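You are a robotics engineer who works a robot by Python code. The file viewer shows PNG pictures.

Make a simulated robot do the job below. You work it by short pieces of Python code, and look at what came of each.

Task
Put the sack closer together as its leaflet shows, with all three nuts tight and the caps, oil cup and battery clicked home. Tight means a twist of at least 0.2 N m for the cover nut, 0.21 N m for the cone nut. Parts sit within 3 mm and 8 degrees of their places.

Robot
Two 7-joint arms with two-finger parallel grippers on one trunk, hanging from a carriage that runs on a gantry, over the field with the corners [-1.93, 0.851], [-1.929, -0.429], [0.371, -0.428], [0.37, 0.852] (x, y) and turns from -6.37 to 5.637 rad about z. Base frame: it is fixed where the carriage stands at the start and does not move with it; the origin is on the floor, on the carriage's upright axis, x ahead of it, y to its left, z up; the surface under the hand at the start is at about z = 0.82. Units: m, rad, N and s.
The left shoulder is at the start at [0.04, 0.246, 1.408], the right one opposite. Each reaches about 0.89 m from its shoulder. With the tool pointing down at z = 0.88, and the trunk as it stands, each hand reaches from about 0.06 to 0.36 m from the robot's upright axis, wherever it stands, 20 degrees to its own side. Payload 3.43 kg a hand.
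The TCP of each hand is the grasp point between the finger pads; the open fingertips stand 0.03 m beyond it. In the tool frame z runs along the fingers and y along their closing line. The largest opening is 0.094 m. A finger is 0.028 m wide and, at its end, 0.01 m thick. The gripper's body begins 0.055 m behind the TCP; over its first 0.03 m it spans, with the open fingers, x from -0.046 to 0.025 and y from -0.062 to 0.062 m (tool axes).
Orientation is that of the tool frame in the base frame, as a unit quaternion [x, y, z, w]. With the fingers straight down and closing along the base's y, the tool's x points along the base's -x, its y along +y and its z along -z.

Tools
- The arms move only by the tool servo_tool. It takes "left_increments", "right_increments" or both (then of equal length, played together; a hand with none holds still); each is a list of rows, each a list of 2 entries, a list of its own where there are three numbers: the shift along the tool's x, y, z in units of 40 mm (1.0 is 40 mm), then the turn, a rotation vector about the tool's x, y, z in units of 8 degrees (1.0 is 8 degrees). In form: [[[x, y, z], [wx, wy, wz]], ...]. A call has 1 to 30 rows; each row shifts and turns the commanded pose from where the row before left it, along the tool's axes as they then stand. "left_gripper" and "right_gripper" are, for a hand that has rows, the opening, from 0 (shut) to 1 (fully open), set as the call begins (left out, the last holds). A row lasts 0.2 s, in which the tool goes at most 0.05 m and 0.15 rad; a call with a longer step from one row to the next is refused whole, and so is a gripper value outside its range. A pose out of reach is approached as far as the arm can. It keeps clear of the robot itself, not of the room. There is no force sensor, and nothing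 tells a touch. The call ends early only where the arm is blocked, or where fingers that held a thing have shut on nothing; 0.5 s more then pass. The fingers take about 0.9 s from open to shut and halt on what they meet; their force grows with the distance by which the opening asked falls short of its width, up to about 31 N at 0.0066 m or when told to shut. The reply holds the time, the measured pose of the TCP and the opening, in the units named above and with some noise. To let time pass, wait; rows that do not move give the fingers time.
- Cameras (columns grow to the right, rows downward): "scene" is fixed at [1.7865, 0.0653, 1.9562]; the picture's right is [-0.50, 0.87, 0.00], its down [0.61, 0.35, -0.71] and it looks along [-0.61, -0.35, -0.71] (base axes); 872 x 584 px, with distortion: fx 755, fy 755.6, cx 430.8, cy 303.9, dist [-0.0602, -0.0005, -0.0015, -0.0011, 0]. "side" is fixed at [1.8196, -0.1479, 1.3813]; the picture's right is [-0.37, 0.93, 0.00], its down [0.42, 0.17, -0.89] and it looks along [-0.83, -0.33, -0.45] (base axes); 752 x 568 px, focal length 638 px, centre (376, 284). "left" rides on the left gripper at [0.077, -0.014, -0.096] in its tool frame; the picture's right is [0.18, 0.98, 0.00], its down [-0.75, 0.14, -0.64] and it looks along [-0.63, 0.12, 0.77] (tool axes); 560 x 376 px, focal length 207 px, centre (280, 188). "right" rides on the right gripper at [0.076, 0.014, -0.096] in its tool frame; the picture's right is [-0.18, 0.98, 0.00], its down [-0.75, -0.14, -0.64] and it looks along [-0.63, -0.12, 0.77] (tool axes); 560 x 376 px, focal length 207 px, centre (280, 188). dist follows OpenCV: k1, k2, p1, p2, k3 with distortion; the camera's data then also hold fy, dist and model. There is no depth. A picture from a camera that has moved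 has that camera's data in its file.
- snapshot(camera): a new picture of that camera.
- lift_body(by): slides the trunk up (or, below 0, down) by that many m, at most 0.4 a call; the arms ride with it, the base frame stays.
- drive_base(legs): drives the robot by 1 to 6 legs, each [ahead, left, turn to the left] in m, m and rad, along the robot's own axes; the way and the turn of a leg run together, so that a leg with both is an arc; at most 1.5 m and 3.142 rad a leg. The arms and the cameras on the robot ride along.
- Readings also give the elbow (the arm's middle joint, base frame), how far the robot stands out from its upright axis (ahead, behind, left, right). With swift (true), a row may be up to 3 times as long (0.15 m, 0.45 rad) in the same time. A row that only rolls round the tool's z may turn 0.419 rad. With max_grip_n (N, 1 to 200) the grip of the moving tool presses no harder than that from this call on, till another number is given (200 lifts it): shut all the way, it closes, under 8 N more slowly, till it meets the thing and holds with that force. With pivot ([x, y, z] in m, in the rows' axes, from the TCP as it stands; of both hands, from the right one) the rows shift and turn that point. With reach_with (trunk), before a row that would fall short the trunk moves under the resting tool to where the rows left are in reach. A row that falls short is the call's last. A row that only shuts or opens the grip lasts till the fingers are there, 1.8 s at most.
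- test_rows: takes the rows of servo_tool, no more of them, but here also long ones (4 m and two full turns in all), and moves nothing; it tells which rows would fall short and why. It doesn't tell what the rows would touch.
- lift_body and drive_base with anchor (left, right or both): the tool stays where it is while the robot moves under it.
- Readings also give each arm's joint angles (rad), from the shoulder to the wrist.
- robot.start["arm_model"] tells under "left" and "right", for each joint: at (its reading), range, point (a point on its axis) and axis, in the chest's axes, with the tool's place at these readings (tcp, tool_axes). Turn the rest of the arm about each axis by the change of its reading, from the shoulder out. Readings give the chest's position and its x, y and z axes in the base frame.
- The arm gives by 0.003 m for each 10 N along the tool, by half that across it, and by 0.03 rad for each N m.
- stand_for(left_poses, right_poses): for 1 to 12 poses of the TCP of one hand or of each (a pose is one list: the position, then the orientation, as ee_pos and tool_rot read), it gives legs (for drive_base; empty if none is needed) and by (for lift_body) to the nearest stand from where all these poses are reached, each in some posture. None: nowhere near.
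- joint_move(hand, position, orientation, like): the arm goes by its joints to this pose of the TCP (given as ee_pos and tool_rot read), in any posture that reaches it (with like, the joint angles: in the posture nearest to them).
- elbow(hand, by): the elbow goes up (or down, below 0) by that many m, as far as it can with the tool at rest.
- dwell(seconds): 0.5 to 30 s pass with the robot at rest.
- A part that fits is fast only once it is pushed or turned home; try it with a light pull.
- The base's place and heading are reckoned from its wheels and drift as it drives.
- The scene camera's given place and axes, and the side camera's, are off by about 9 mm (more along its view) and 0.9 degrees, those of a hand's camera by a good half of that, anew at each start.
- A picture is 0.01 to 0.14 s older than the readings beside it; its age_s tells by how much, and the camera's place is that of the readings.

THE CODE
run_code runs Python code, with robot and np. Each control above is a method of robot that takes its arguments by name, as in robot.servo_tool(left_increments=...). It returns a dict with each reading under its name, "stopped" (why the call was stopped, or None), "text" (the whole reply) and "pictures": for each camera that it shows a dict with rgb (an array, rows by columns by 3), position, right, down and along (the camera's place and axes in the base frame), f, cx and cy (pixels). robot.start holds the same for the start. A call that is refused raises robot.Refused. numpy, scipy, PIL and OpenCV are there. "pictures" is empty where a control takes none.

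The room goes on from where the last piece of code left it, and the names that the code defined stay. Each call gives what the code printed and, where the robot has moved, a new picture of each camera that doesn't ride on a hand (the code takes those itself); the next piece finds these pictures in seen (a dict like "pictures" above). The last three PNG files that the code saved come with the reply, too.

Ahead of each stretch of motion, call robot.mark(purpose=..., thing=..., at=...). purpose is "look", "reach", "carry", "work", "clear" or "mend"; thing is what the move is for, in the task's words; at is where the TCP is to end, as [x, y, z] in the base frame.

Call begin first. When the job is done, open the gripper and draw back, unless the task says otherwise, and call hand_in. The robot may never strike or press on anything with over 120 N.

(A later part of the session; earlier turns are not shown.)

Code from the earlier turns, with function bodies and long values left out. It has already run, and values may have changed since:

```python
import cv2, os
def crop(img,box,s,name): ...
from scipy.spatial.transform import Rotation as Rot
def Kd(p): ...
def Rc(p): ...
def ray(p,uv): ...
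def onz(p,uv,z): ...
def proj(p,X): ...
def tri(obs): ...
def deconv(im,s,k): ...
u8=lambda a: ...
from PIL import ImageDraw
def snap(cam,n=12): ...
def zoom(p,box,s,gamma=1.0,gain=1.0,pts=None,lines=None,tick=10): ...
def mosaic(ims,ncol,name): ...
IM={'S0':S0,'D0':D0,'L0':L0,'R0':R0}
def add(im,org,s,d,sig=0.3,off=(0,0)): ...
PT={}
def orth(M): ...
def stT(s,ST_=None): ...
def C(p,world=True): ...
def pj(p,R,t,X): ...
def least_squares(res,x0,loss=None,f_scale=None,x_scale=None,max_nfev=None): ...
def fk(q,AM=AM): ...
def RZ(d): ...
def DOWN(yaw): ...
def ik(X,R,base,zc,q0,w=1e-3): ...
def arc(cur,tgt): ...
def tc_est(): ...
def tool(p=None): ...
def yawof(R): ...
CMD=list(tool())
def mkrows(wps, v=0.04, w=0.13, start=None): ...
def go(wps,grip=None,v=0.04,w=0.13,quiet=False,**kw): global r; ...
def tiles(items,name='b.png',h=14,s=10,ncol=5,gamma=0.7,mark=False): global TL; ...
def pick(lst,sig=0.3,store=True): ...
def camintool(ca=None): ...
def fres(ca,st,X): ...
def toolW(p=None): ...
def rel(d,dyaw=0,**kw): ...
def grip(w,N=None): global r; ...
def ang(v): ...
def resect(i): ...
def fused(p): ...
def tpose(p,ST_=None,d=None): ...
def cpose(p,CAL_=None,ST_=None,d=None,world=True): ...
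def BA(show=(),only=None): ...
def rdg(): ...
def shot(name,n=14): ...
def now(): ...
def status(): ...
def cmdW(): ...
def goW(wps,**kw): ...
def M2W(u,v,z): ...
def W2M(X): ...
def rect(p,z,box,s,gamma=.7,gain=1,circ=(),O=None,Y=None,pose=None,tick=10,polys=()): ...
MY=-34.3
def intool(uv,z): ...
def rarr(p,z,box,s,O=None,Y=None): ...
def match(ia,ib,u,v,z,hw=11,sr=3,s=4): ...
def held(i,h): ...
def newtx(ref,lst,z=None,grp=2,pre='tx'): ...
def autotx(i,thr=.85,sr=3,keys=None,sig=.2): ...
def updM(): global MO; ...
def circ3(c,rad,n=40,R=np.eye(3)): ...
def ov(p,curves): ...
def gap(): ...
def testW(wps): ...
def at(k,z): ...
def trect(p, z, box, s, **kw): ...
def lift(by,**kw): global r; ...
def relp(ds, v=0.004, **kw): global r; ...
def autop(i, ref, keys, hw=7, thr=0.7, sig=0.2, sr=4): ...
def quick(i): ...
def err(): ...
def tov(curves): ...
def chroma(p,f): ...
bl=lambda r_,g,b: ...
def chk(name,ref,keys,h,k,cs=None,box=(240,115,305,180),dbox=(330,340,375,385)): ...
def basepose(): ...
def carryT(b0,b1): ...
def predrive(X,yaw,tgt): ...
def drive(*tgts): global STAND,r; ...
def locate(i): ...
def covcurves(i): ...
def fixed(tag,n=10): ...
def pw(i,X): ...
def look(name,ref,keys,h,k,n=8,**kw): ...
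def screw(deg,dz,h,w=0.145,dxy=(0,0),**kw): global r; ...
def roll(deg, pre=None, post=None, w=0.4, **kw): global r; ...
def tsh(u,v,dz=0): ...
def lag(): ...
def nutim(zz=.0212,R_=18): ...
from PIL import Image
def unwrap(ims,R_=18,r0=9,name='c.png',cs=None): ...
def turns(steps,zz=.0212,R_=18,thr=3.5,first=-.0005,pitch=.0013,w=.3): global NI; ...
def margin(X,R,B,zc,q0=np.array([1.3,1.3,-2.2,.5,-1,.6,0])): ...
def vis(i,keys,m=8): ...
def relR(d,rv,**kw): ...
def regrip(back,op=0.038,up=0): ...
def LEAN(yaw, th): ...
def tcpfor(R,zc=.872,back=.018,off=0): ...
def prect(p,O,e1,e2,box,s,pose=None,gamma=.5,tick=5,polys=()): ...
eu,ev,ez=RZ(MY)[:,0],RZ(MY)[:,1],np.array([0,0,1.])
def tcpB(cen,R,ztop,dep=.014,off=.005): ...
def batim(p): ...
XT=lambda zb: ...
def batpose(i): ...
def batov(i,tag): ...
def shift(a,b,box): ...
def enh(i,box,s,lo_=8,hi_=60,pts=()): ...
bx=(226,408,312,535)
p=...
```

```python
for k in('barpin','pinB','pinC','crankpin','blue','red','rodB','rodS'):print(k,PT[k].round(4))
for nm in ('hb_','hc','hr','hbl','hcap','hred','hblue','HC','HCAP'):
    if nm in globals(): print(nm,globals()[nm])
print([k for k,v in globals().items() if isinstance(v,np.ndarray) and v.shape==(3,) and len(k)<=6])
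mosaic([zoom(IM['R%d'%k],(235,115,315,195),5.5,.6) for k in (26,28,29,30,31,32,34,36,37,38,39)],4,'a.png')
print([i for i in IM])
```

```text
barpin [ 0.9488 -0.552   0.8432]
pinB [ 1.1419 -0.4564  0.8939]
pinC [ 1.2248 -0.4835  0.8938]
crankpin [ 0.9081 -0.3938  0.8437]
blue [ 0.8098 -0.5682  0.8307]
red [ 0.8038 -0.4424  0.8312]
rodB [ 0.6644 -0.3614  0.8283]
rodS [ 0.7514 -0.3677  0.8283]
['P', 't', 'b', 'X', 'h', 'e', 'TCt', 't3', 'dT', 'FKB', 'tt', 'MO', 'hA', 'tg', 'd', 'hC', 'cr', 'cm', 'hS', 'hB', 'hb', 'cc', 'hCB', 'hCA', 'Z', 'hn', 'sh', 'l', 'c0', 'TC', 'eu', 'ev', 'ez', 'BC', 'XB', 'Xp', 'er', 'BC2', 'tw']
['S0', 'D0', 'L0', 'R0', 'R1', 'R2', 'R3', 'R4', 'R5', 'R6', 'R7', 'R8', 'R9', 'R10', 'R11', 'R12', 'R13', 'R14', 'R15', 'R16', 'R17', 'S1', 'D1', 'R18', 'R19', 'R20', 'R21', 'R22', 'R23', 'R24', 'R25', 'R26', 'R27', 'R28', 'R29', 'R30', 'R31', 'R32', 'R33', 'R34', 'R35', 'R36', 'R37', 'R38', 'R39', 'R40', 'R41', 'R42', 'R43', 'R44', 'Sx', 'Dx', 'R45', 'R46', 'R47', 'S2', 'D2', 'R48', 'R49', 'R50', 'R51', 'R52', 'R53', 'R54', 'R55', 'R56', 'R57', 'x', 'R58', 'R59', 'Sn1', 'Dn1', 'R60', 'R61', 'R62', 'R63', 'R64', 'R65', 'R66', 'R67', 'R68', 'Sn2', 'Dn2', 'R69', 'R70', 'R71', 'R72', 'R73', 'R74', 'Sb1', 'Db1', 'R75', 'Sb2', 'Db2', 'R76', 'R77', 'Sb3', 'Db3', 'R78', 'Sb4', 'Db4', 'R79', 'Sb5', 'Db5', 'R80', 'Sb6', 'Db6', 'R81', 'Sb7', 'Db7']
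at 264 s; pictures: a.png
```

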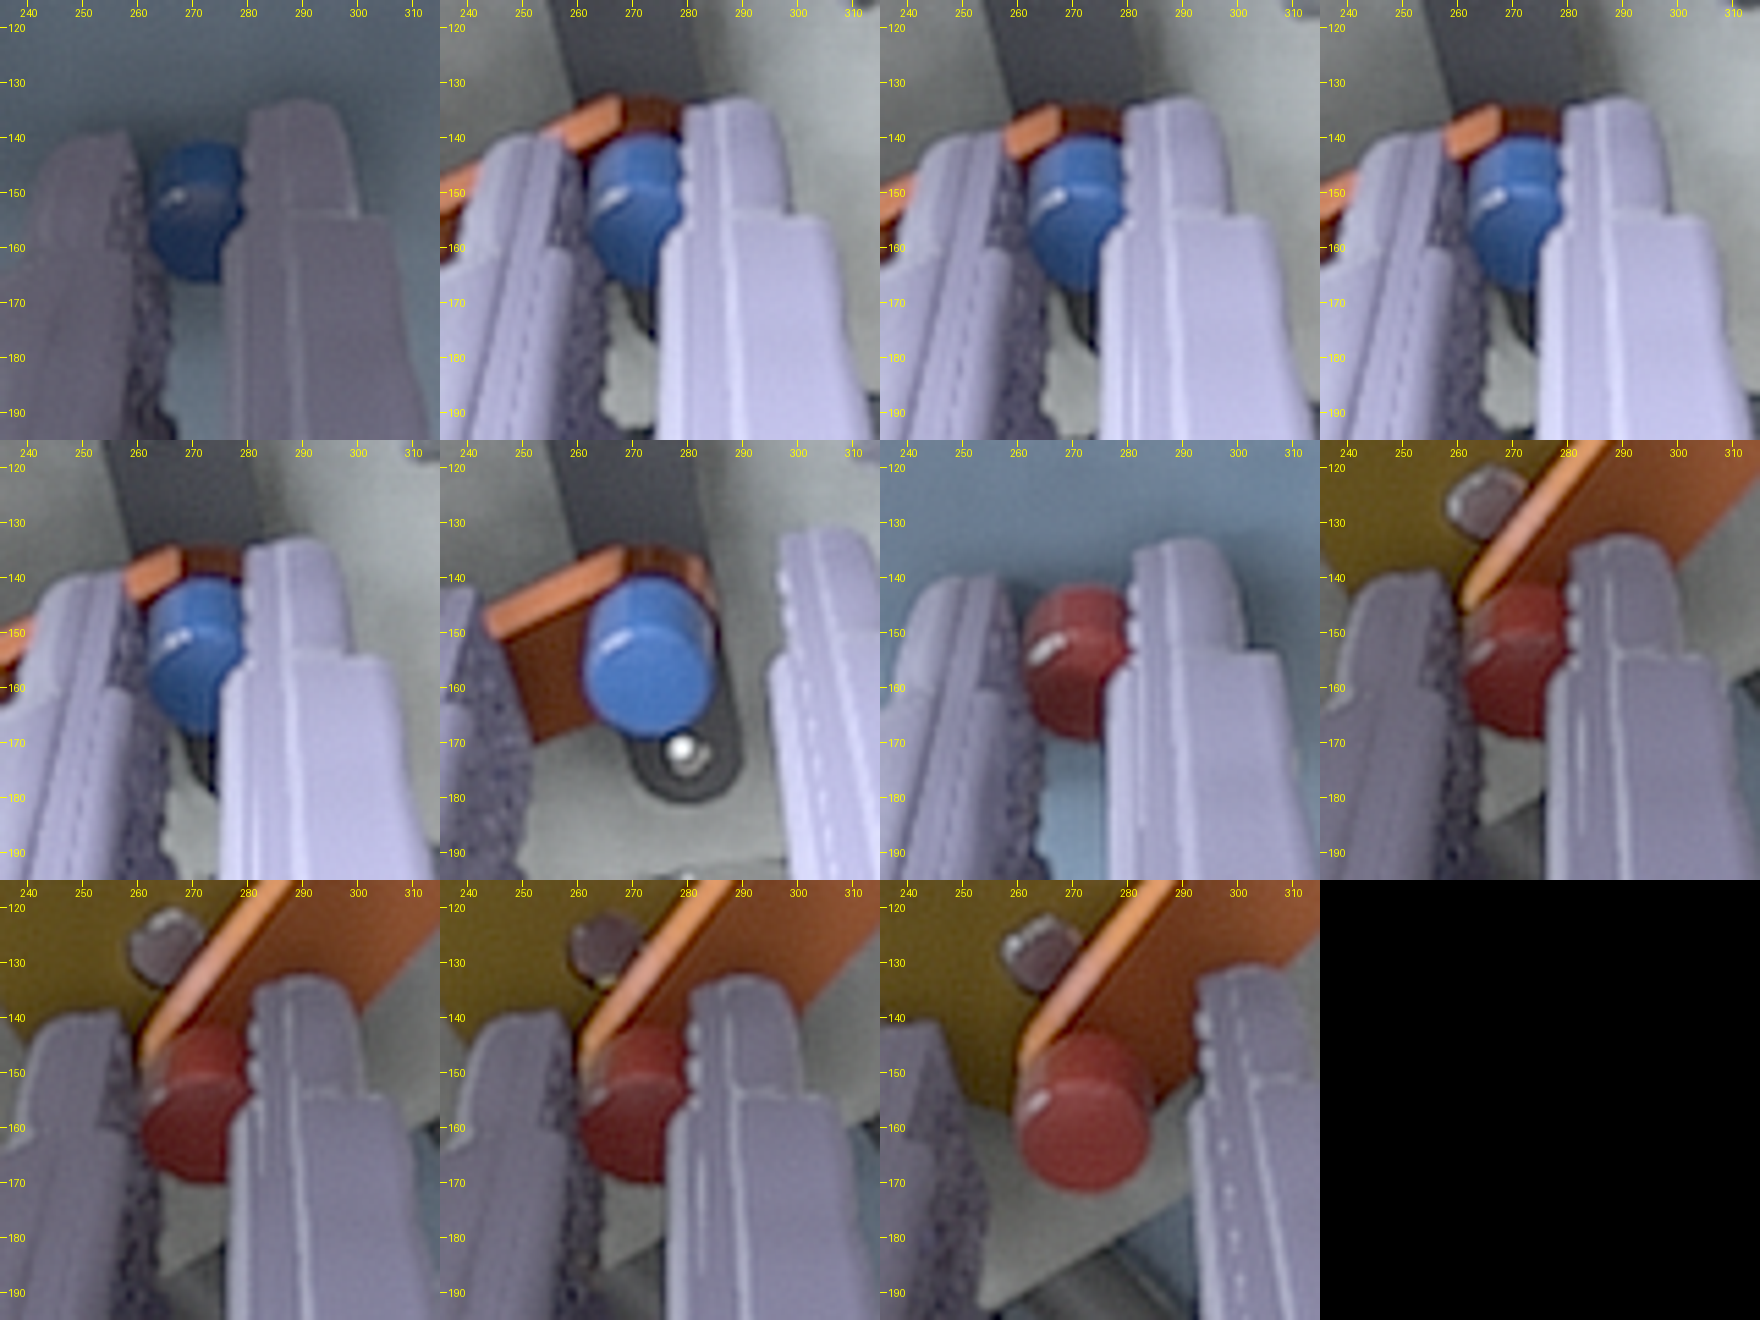

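```python
def edgepos(i,p0,p1,n=30,hw=3,ch=lambda a:a[...,0]-a[...,2]):
    a=ch(IM[i]['f32']).astype('f4');p0=np.array(p0,float);p1=np.array(p1,float);d=(p1-p0)/np.linalg.norm(p1-p0);nn=np.array([-d[1],d[0]])
    s=np.linspace(-hw,hw,121);P_=p0+np.linspace(0,1,n)[:,None,None]*(p1-p0)+s[None,:,None]*nn
    v=cv2.remap(a,(P_[...,0]-.5).astype('f4'),(P_[...,1]-.5).astype('f4'),cv2.INTER_CUBIC).mean(0);g=np.abs(np.gradient(v))**2
    return float((g*s).sum()/g.sum())
for i in ('R74','R75','R76','R77','R78','R79','R80','R81'):
    print(i,'far edge L %.2f R %.2f'%(edgepos(i,(222,135),(250,130)),edgepos(i,(285,124),(312,119))),'near edge L %.2f R %.2f'%(edgepos(i,(232,198.5),(260,195.5)),edgepos(i,(295,191),(320,188))),'left %.2f right %.2f'%(edgepos(i,(217,145),(226,193)),edgepos(i,(323.5,125),(327,180))),
      'fingers',shift('R75',i,(165,140,212,215))[0],shift('R75',i,(332,140,380,200))[0])
mosaic([enh(i,(300,95,400,205),6,10,120) for i in ('R74','R75','R76','R79','R80','R81')],3,'a.png')
mosaic([prect(IM[i],M2W(0,60,0),eu,ez,(90,820,180,900),6,polys=[[(133+33*np.cos(a),855+33*np.sin(a)) for a in np.linspace(0,np.pi,30)]]) for i in ('R62','R72','Sn1','Dn1')],2,'b.png')
zoom(IM['R72'],(400,0,560,110),8,.5).save('c.png')
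```

```text
R74 far edge L -0.26 R -0.45 near edge L 1.21 R 1.03 left 1.00 right 0.26 fingers [ 0.13 -0.07] [-0.5  -0.81]
R75 far edge L -0.76 R -0.82 near edge L 1.29 R 0.91 left 1.02 right 0.27 fingers [-0.  0.] [0. 0.]
R76 far edge L -0.71 R -0.76 near edge L 1.32 R 0.80 left 1.07 right 0.21 fingers [-0.01 -0.02] [0.19 0.21]
R77 far edge L -0.46 R -0.43 near edge L 1.61 R 1.29 left 1.32 right 0.04 fingers [-0.05  0.  ] [0.28 0.19]
R78 far edge L -0.39 R -0.41 near edge L 1.64 R 1.38 left 1.41 right 0.03 fingers [ 0.1  -0.11] [0.18 0.13]
R79 far edge L -0.20 R -0.21 near edge L 1.79 R 1.50 left 1.48 right 0.02 fingers [ 0.17 -0.16] [0.26 0.25]
R80 far edge L 0.03 R -0.00 near edge L 1.90 R 1.69 left 1.54 right 0.03 fingers [ 0.08 -0.05] [0.13 0.22]
R81 far edge L 0.02 R 0.01 near edge L 1.82 R 1.63 left 1.51 right 0.02 fingers [ 0.08 -0.03] [-0.2  -0.19]
at 264 s; pictures: a.png, b.png, c.png
```

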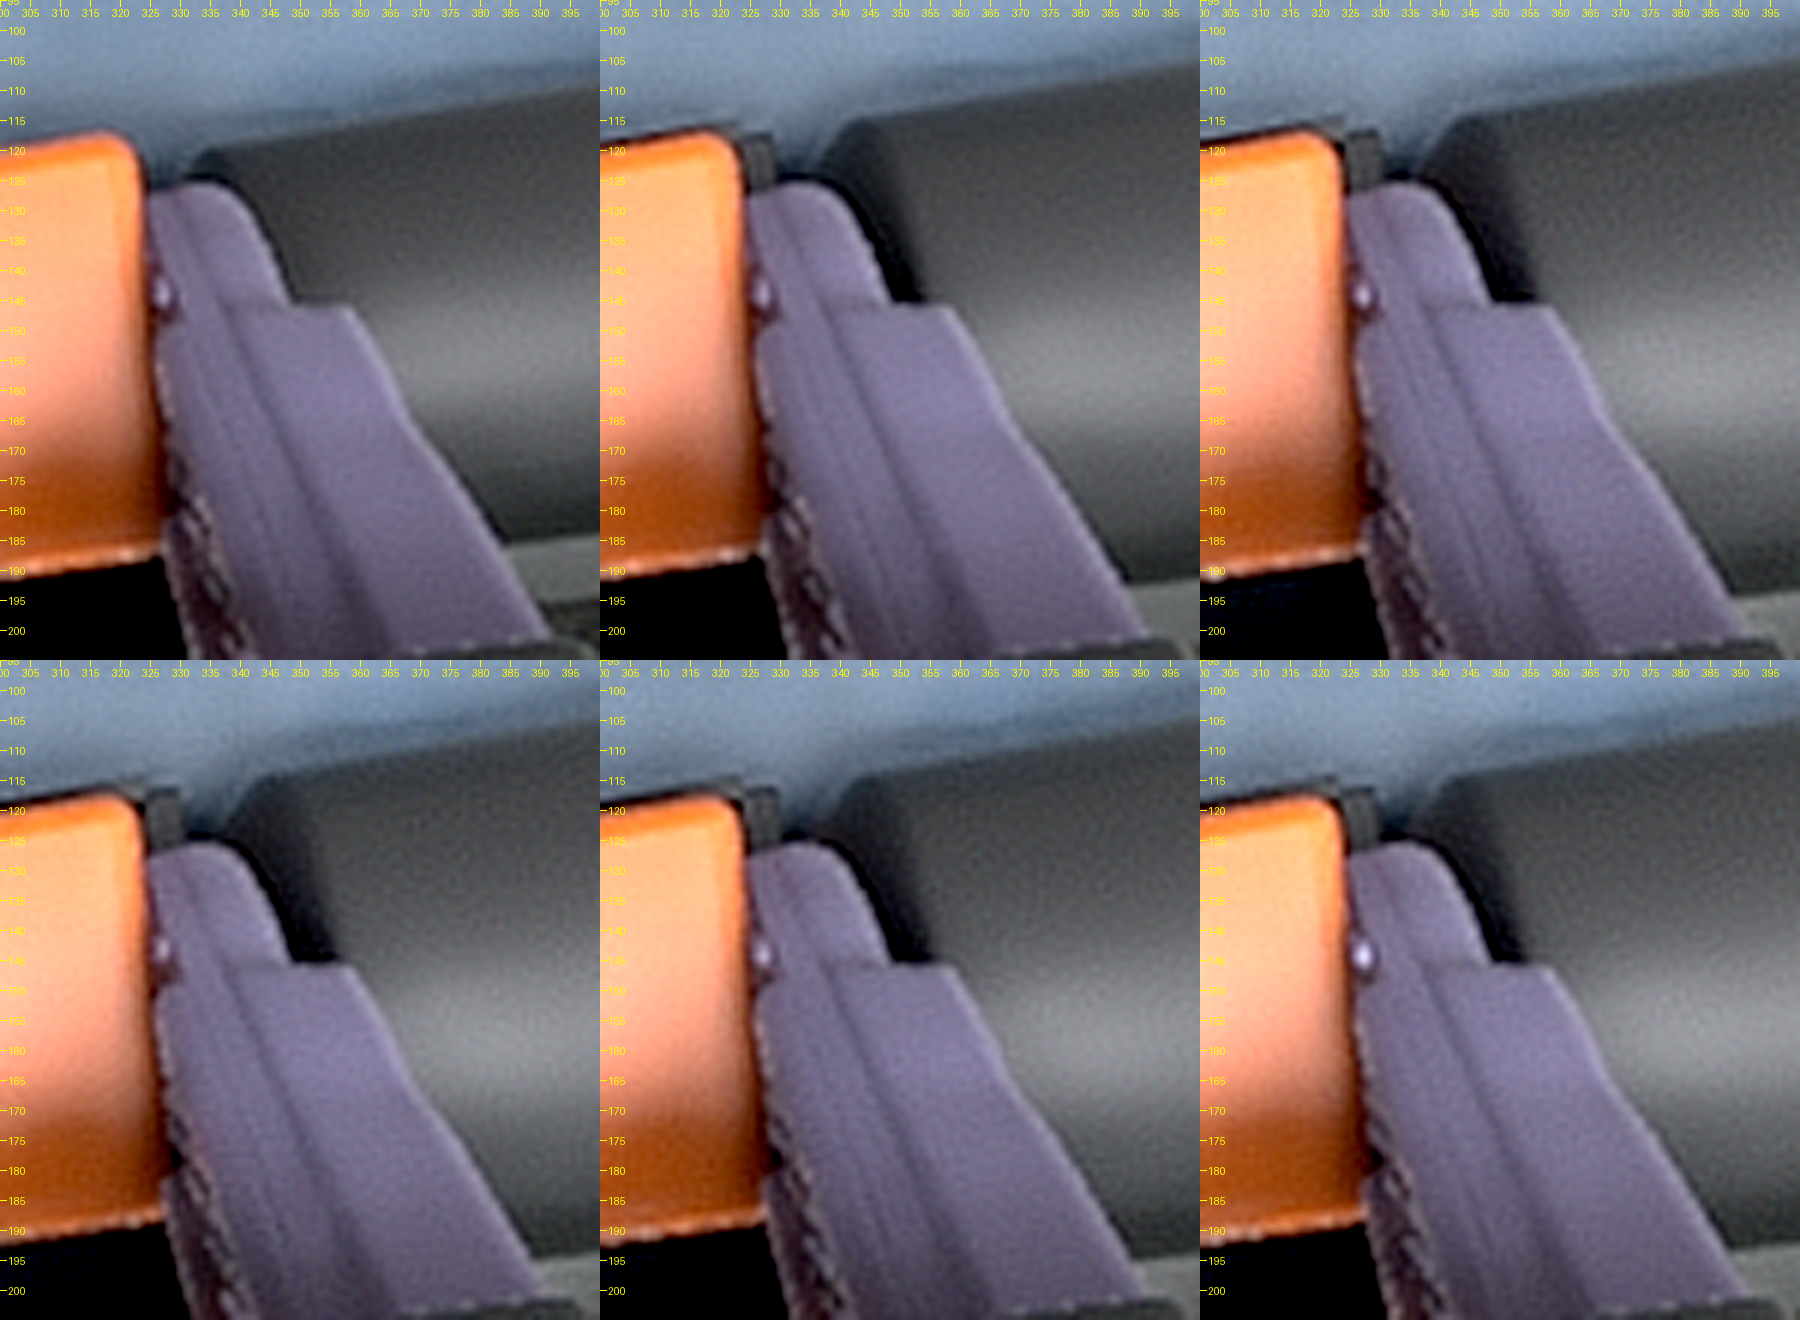

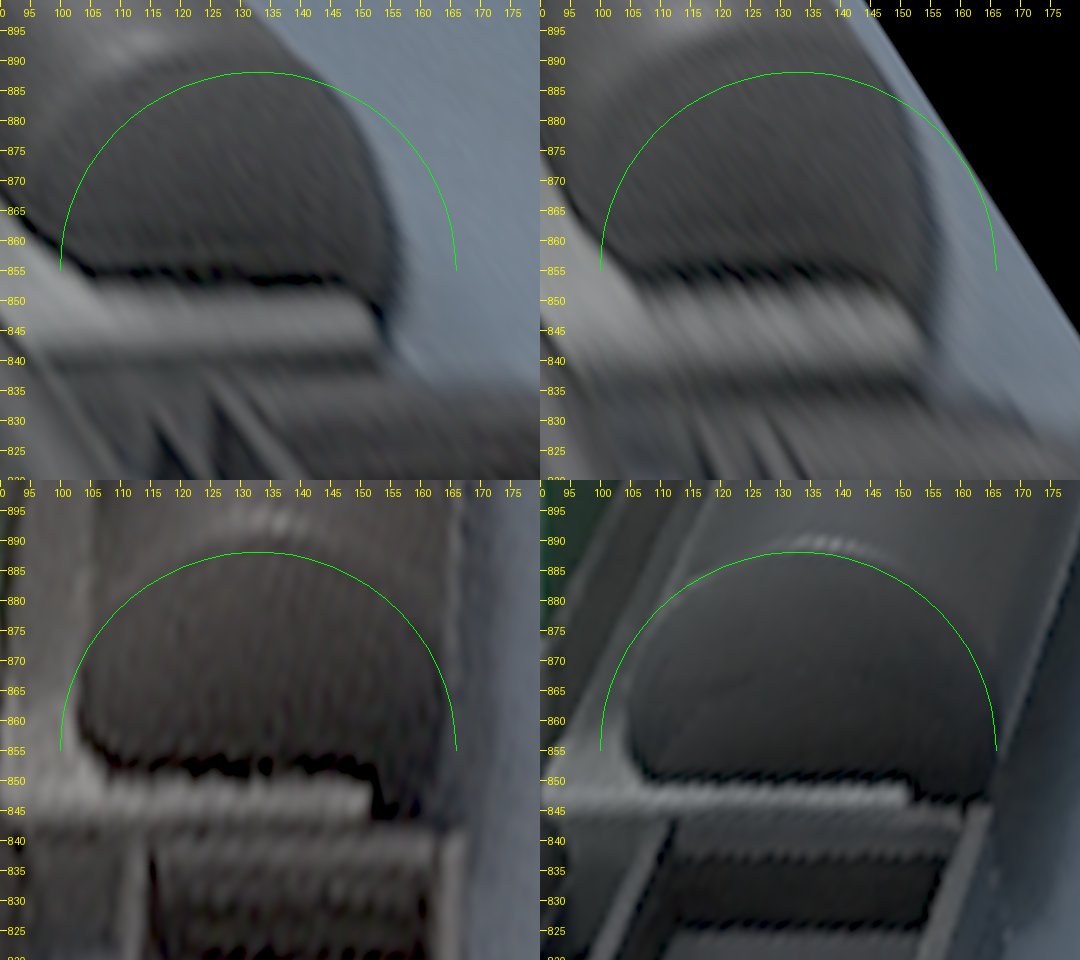

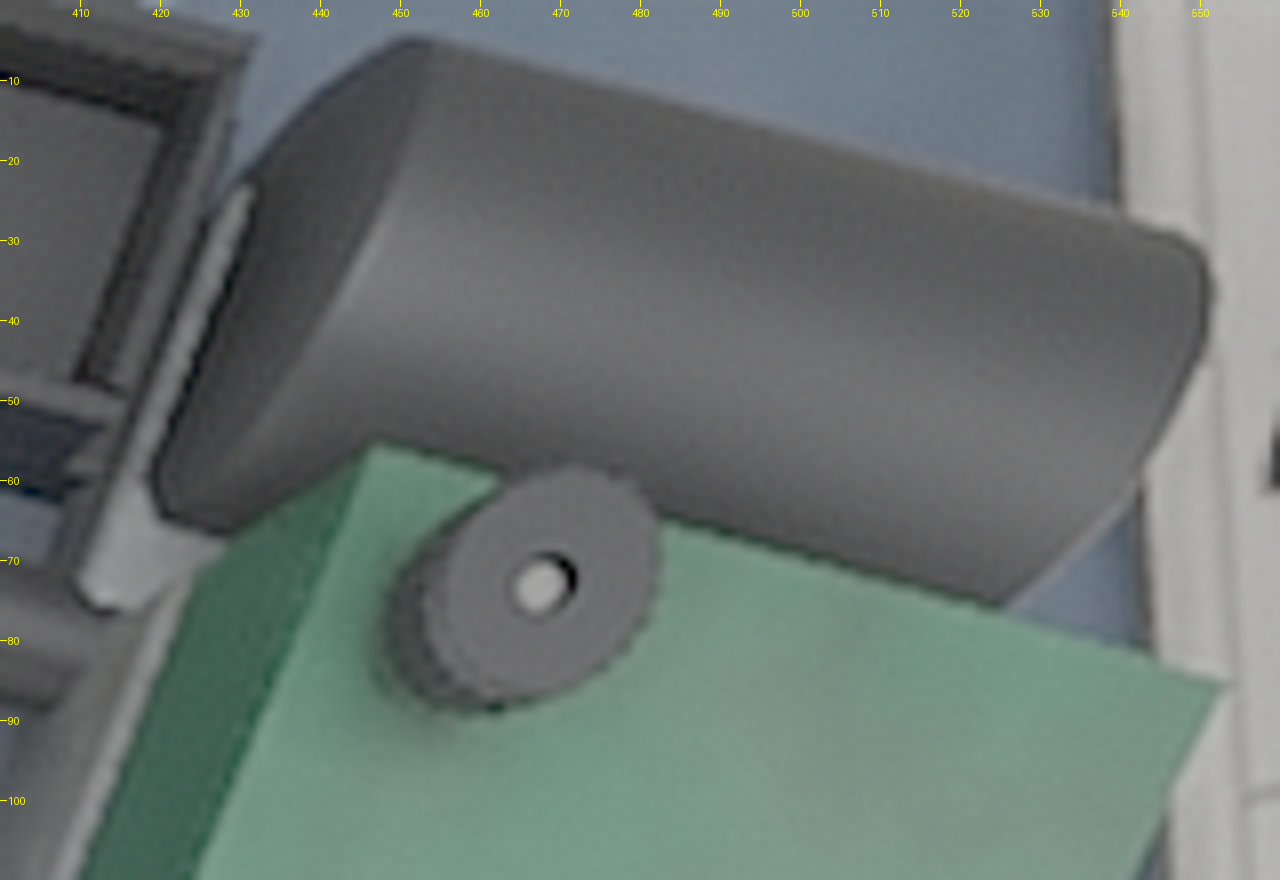

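```python
robot.mark(purpose='mend',thing='battery',at=[1.349,-.465,.897])
relp([(0,0,-.003)],v=.003)
grip(.075)
fixed('b8');print('battery free vs pressed',shift('Db3','Db8',(232,452,262,496)),'tray',shift('Db3','Db8',(250,512,310,535)))
d=RZ(MY)@[.0015,.0003,0]
relR((d[0],d[1],.0052),RZ(MY)@[-.004,0,0],v=.004)
grip(0)
p=shot('R82',8);fixed('b9');print('battery',shift('Db8','Db9',(232,452,262,496)))
relp([(0,0,-.011)],v=.003)
p=shot('R83',8);fixed('b10');print('battery',shift('Db8','Db10',(232,452,262,496)),'tray',shift('Db8','Db10',(250,512,310,535)))
mosaic([batim(IM['R82']),batim(p)],2,'c.png')
mosaic([enh(i,bx,7,4,60) for i in('Db3','Db8','Db10')],3,'a.png')
```

```text
t 264.8 W [ 1.3471 -0.4625  0.8956] yaw 325.45 err mm [-0.7  0.7 -0.8] mrad [ 2.4 -4.6  0.9] fkd [ 0.5 -0.8 -1.1] grip 0.0699 
   q [1.126, 1.569, -2.026, 0.445, -0.855, 0.311, -0.309] elb [0.9548, -0.4033, 1.1883] chest z 1.2127   {"right joints allow a turn about the tool's z of": [3.316, -2.618]}
t 265.5 W [ 1.3475 -0.463   0.8947] yaw 325.71 err mm [-0.3  0.2 -1.7] mrad [2.2 2.3 3.3] fkd [ 0.1 -0.1 -0.3] grip 0.0741 
   q [1.114, 1.559, -2.037, 0.431, -0.85, 0.333, -0.302] elb [0.9579, -0.4026, 1.1843] chest z 1.2127   {"right joints allow a turn about the tool's z of": [3.316, -2.618]}
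battery free vs pressed (array([ 0.01, -1.02], dtype=float32), 0.999) tray (array([0.66, 0.19], dtype=float32), 0.994)
t 266.4 W [ 1.3475 -0.4637  0.8982] yaw 325.62 err mm [-1.7  0.  -3.4] mrad [6.6 0.5 2. ] fkd [1.2 0.2 0.2] grip 0.0745 
   q [1.115, 1.552, -2.033, 0.405, -0.86, 0.346, -0.319] elb [0.9553, -0.4021, 1.1842] chest z 1.2127   {"right joints allow a turn about the tool's z of": [3.491, -2.618]}
t 267.6 W [ 1.3481 -0.4635  0.9   ] yaw 325.80 err mm [-1.2  0.3 -1.7] mrad [ 1.7 -0.9  3.3] fkd [ 0.5 -1.9 -1.5] grip 0.0695 
   q [1.115, 1.552, -2.032, 0.405, -0.864, 0.339, -0.325] elb [0.9553, -0.4021, 1.1842] chest z 1.2127   {"right joints allow a turn about the tool's z of": [3.491, -2.618]}
battery (array([-0.25,  0.26], dtype=float32), 0.999)
t 269.0 W [ 1.3497 -0.4641  0.8974] yaw 325.73 err mm [ 0.5 -0.3  6.7] mrad [ 2.7 -0.4  2.3] fkd [ 0.4 -1.4  1.4] grip 0.0696 
   q [1.091, 1.548, -2.044, 0.41, -0.841, 0.361, -0.293] elb [0.9574, -0.3968, 1.1821] chest z 1.2148   {"right joints allow a turn about the tool's z of": [3.316, -2.793]}
battery (array([-0.08,  1.23], dtype=float32), 0.999) tray (array([-0.8 , -0.68], dtype=float32), 0.998)
at 269 s; pictures: scene, side, c.png, a.png
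```

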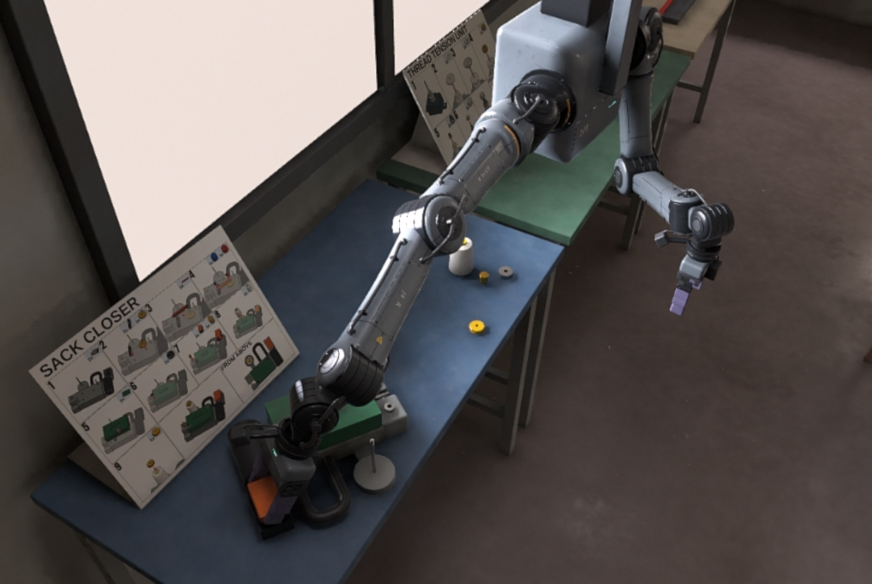

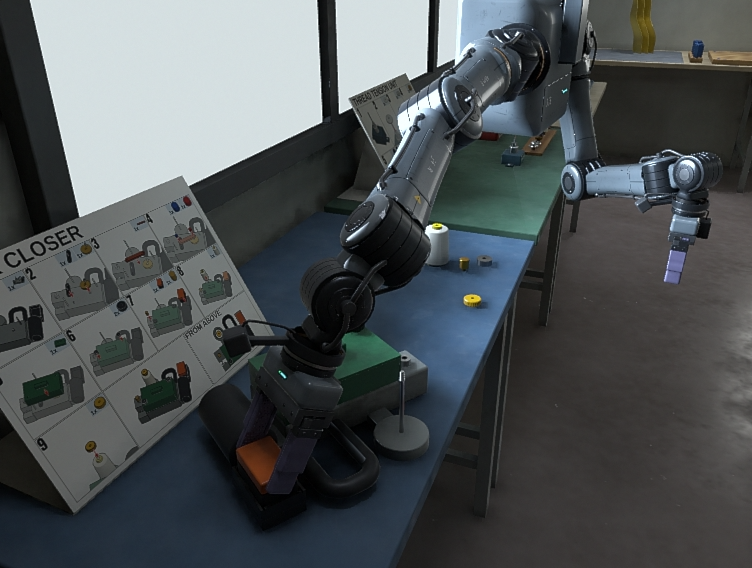

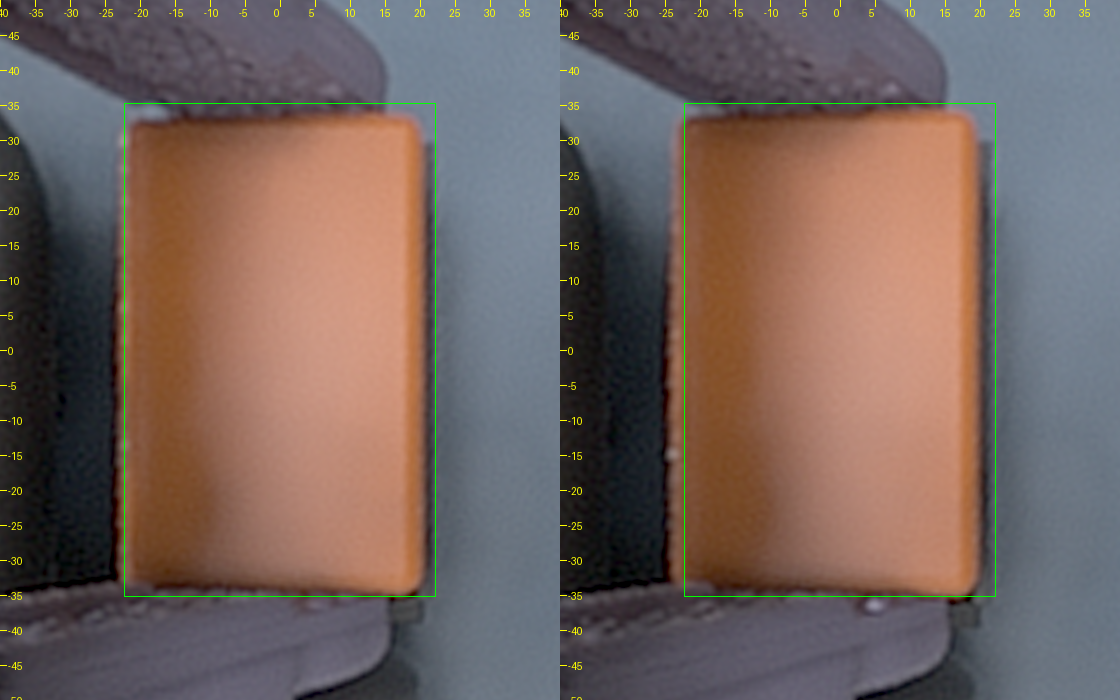

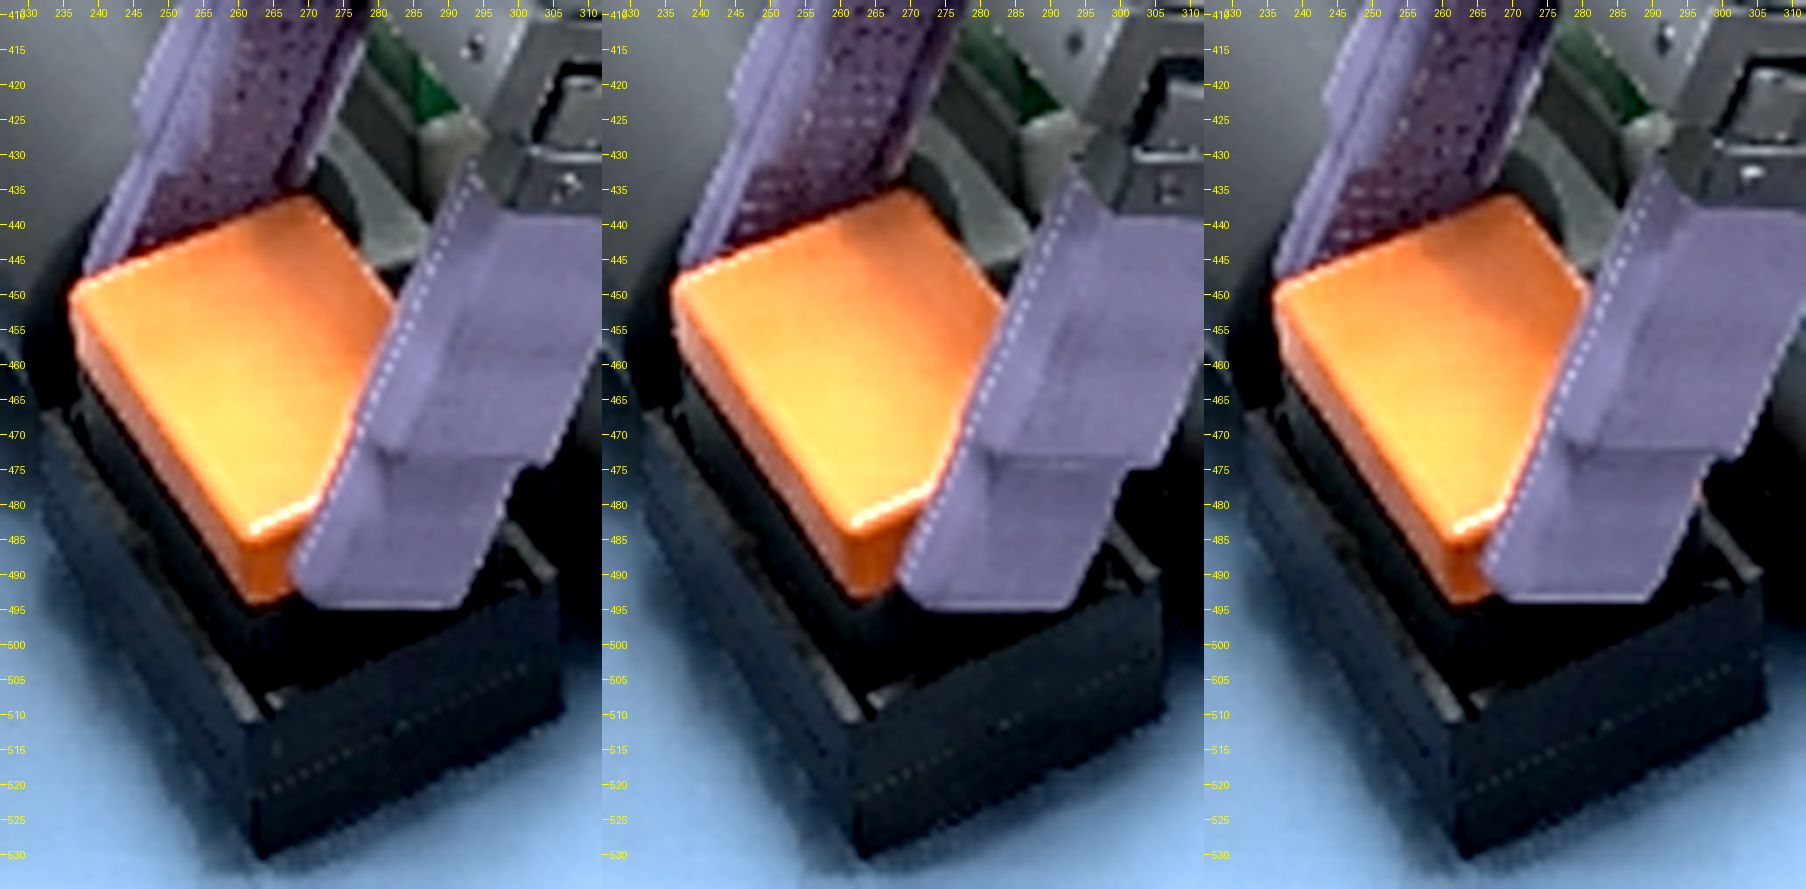

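```python
robot.mark(purpose='work',thing='battery',at=[1.349,-.465,.898])
relp([(0,0,.0096)],v=.003)
p=shot('R84',8);fixed('b11');print('battery vs free',shift('Db8','Db11',(232,452,262,496)),'vs pressed',shift('Db10','Db11',(232,452,262,496)),'finger',shift('Db10','Db11',(280,440,325,490)))
mosaic([batim(IM['R83']),batim(p)],2,'c.png')
```

```text
t 270.4 W [ 1.3488 -0.4634  0.8979] yaw 325.63 err mm [-0.5  0.3 -2.3] mrad [ 1.7 -5.2  1.6] fkd [ 0.4  0.9 -0.4] grip 0.0695 
   q [1.105, 1.553, -2.028, 0.414, -0.853, 0.339, -0.311] elb [0.9561, -0.3999, 1.1846] chest z 1.2134   {"right joints allow a turn about the tool's z of": [3.316, -2.618]}
battery vs free (array([-0.01,  0.5 ], dtype=float32), 0.998) vs pressed (array([ 0.13, -0.59], dtype=float32), 0.999) finger (array([-0.28, -0.37], dtype=float32), 0.982)
at 270 s; pictures: scene, side, c.png
```

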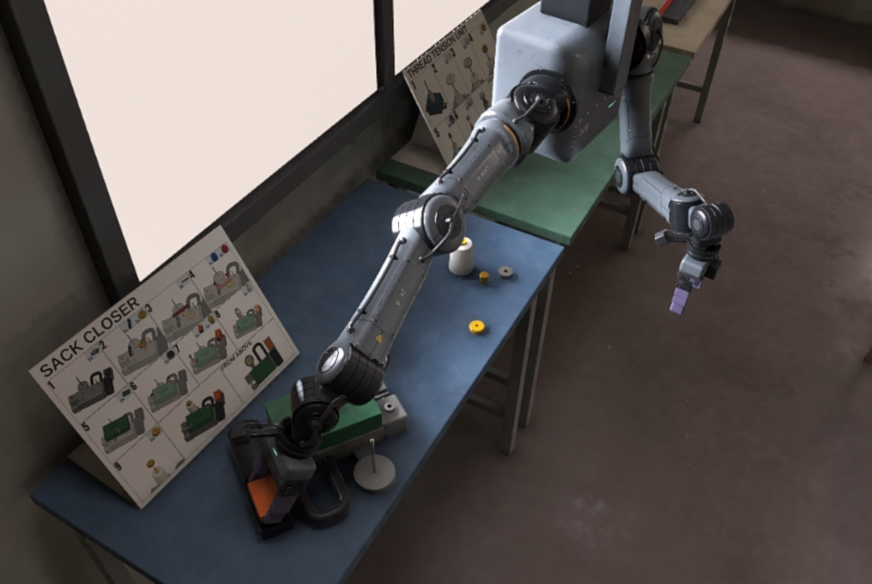

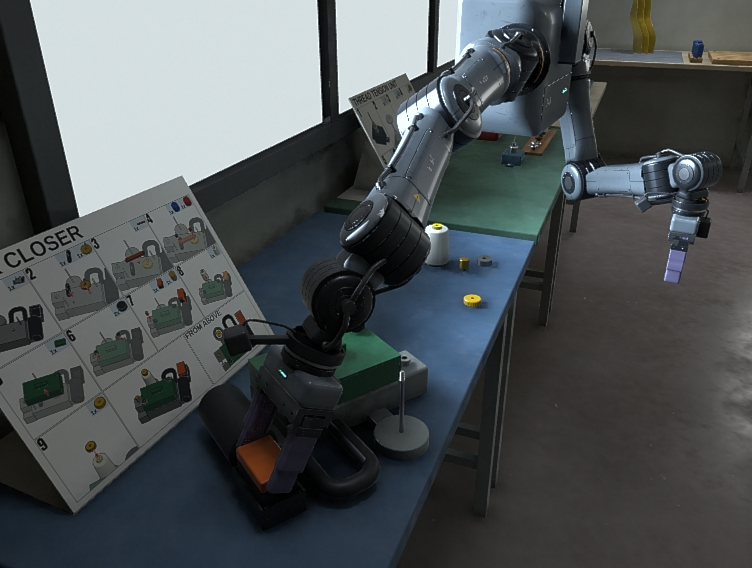

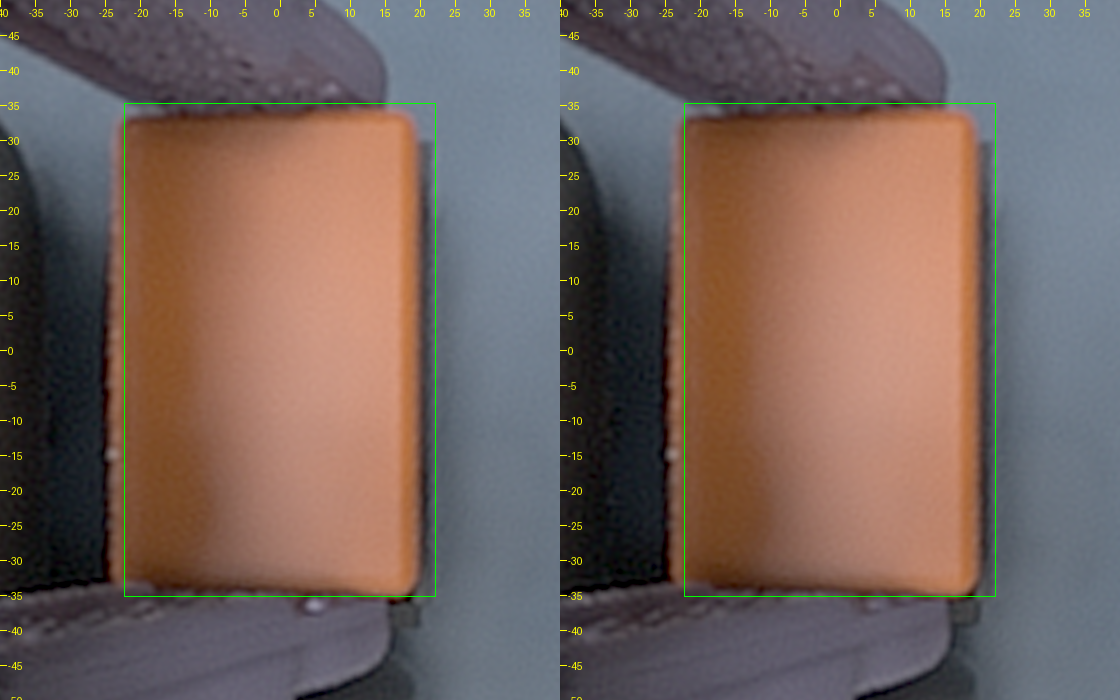

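```python
robot.mark(purpose='work',thing='battery',at=[1.351,-.466,.911])
grip(.076)
fixed('b12');print('battery free now vs free before',shift('Db8','Db12',(232,452,262,496)))
d=RZ(MY)@[.002,0,0]
relp([(d[0],d[1],.0225)],v=.012)
grip(.03)
fixed('b13');p=shot('R85',8)
mosaic([enh(i,(226,398,322,535),7,4,60) for i in('Db12','Db13')],2,'a.png');zoom(p,(180,90,400,230),5,.6).save('c.png')
t,R=tpose(p);print(W2M(t+R@[-.012,0,.03]),(t+R@[-.012,0,.03])[2])
```

```text
t 271.3 W [ 1.3494 -0.4636  0.899 ] yaw 325.91 err mm [ 0.2  0.2 -1.2] mrad [3.2 0.2 5.6] fkd [ 0.9 -1.  -0.1] grip 0.0748 
   q [1.094, 1.545, -2.035, 0.398, -0.85, 0.358, -0.311] elb [0.9562, -0.3976, 1.1821] chest z 1.2134   {"right joints allow a turn about the tool's z of": [3.316, -2.618]}
battery free now vs free before (array([-0.06,  0.31], dtype=float32), 0.999)
t 272.4 W [ 1.3496 -0.4651  0.9201] yaw 325.91 err mm [-1.3 -0.2 -2.6] mrad [-1.3  3.9  2.4] fkd [0.7 0.1 1.3] grip 0.0759 
   q [1.168, 1.532, -1.984, 0.304, -0.953, 0.321, -0.456] elb [0.9557, -0.3911, 1.1883] chest z 1.2134   {"right joints allow a turn about the tool's z of": [3.491, -2.443]}
t 273.5 W [ 1.3491 -0.4666  0.9211] yaw 325.95 err mm [-1.8 -1.7 -1.7] mrad [-3.5  2.9  2.4] fkd [ 0.6 -0.1  0.2] grip 0.0296 
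   q [1.169, 1.536, -1.979, 0.311, -0.956, 0.312, -0.459] elb [0.9544, -0.3947, 1.1876] chest z 1.214   {"right joints allow a turn about the tool's z of": [3.491, -2.443]}
[136.199  106.2066  19.8015] 0.8890021954790338
at 274 s; pictures: scene, side, a.png, c.png
```

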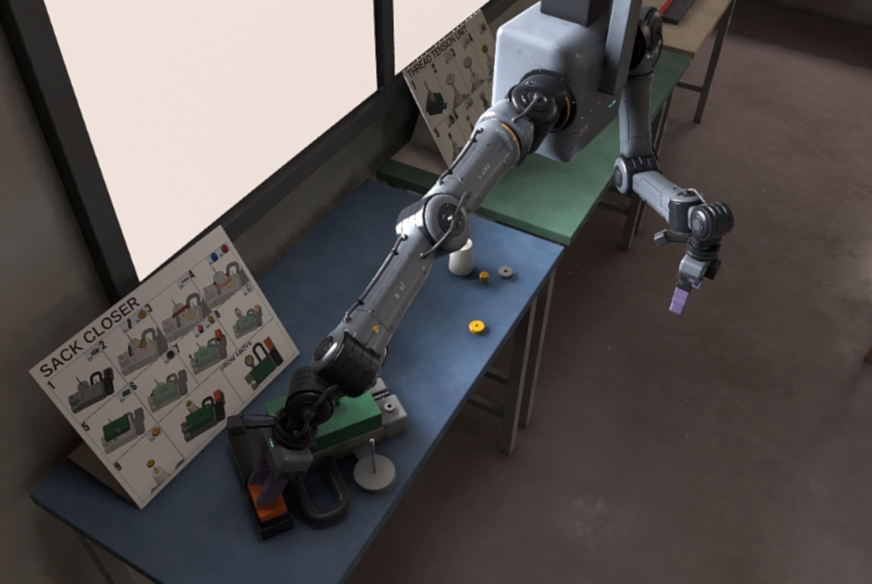

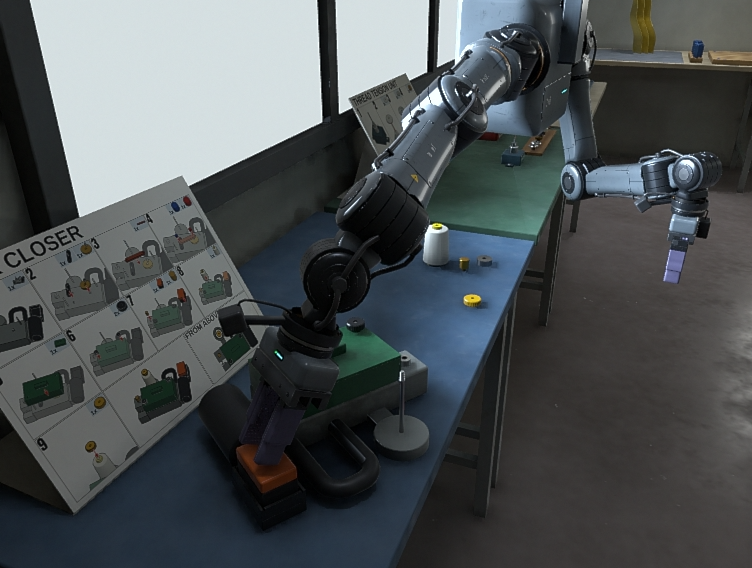

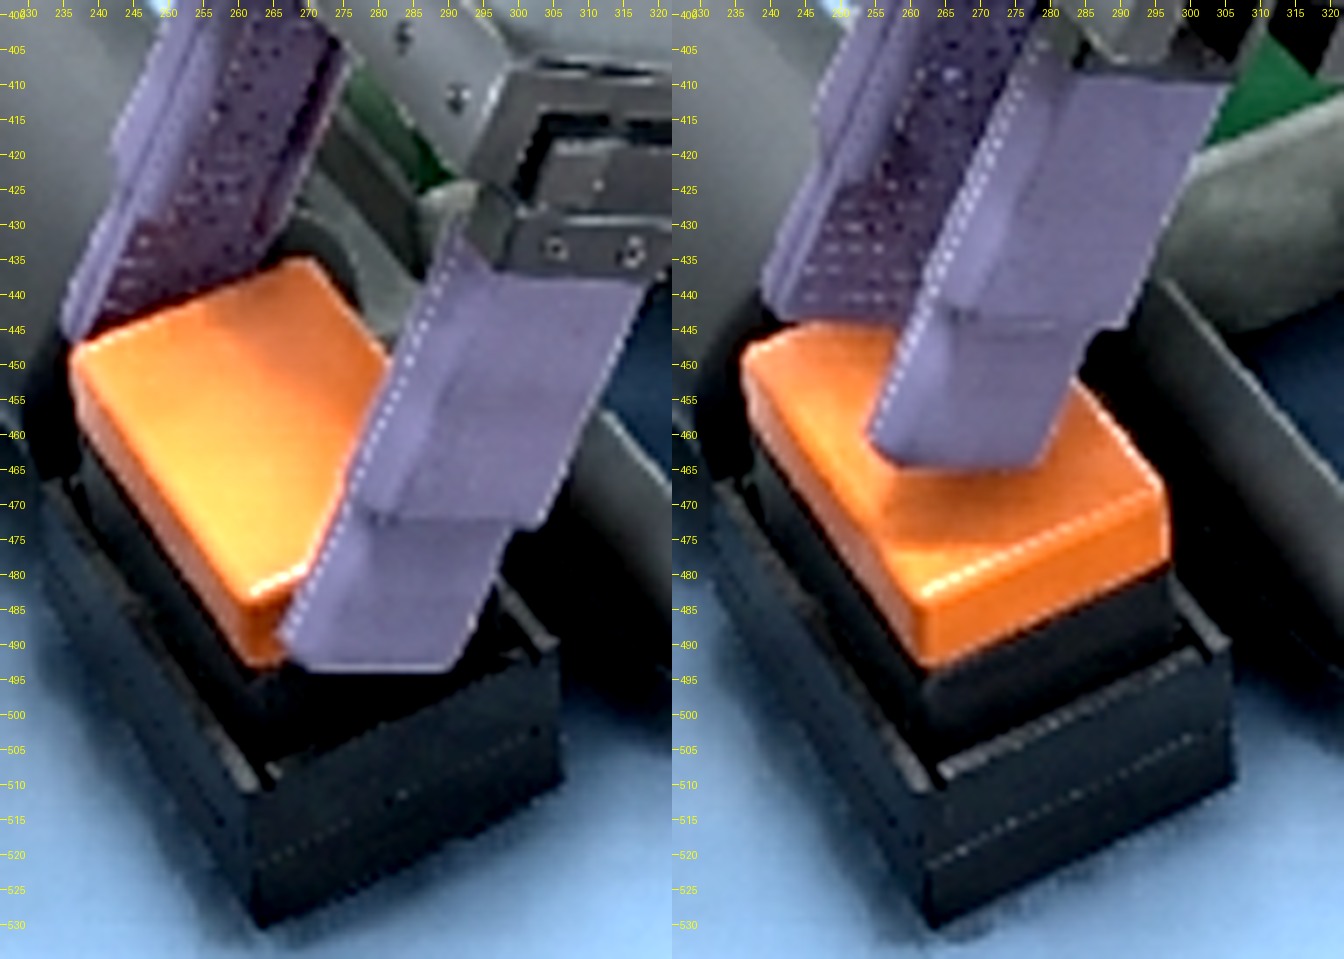

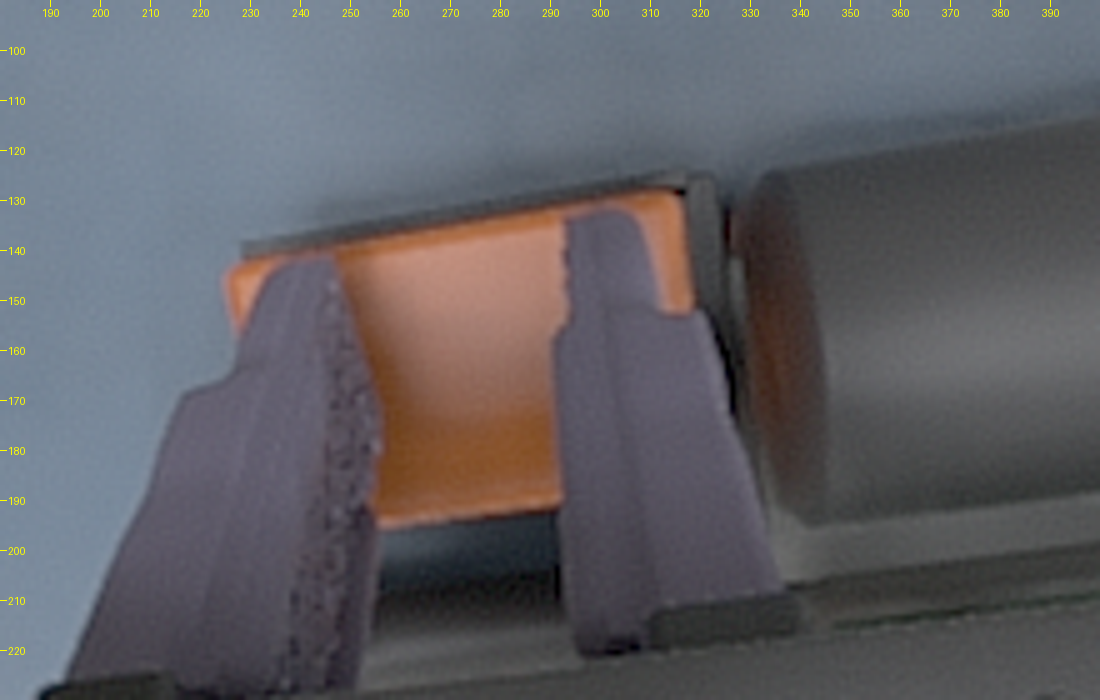

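```python
def bz(i): return np.round([edgepos(i,(266,492),(294,479.5),hw=4),-edgepos(i,(259,490),(240,463.5),hw=4)],2)
print('free',bz('Db13'),[(i,bz(i)[1]) for i in('Db3','Db5','Db6','Db8','Db9','Db10','Db11','Db12')])
d=RZ(MY)@[.001,.0015,0]
relp([(d[0],d[1],-.005),(0,0,-.0155)],v=.004)
fixed('b14');print('pressed',bz('Db14'));p=shot('R86',8)
mosaic([enh(i,(226,398,322,535),7,4,60) for i in('Db13','Db14')],2,'a.png')
```

```text
free [ 0.09 -1.63] [('Db3', np.float64(-2.27)), ('Db5', np.float64(-2.29)), ('Db6', np.float64(-2.11)), ('Db8', np.float64(-1.84)), ('Db9', np.float64(-1.76)), ('Db10', np.float64(-2.21)), ('Db11', np.float64(-1.92)), ('Db12', np.float64(-1.86))]
t 275.3 W [ 1.3522 -0.4661  0.9173] yaw 325.46 err mm [-0.3 -1.8 15. ] mrad [ 6.5 10.1 -3.9] fkd [0.5 0.6 0.2] grip 0.0293 
   q [1.086, 1.508, -2.032, 0.286, -0.897, 0.428, -0.365] elb [0.9557, -0.387, 1.1808] chest z 1.2144   {"right joints allow a turn about the tool's z of": [3.316, -2.793]}
pressed [ 1.05 -1.71]
at 275 s; pictures: scene, side, a.png
```

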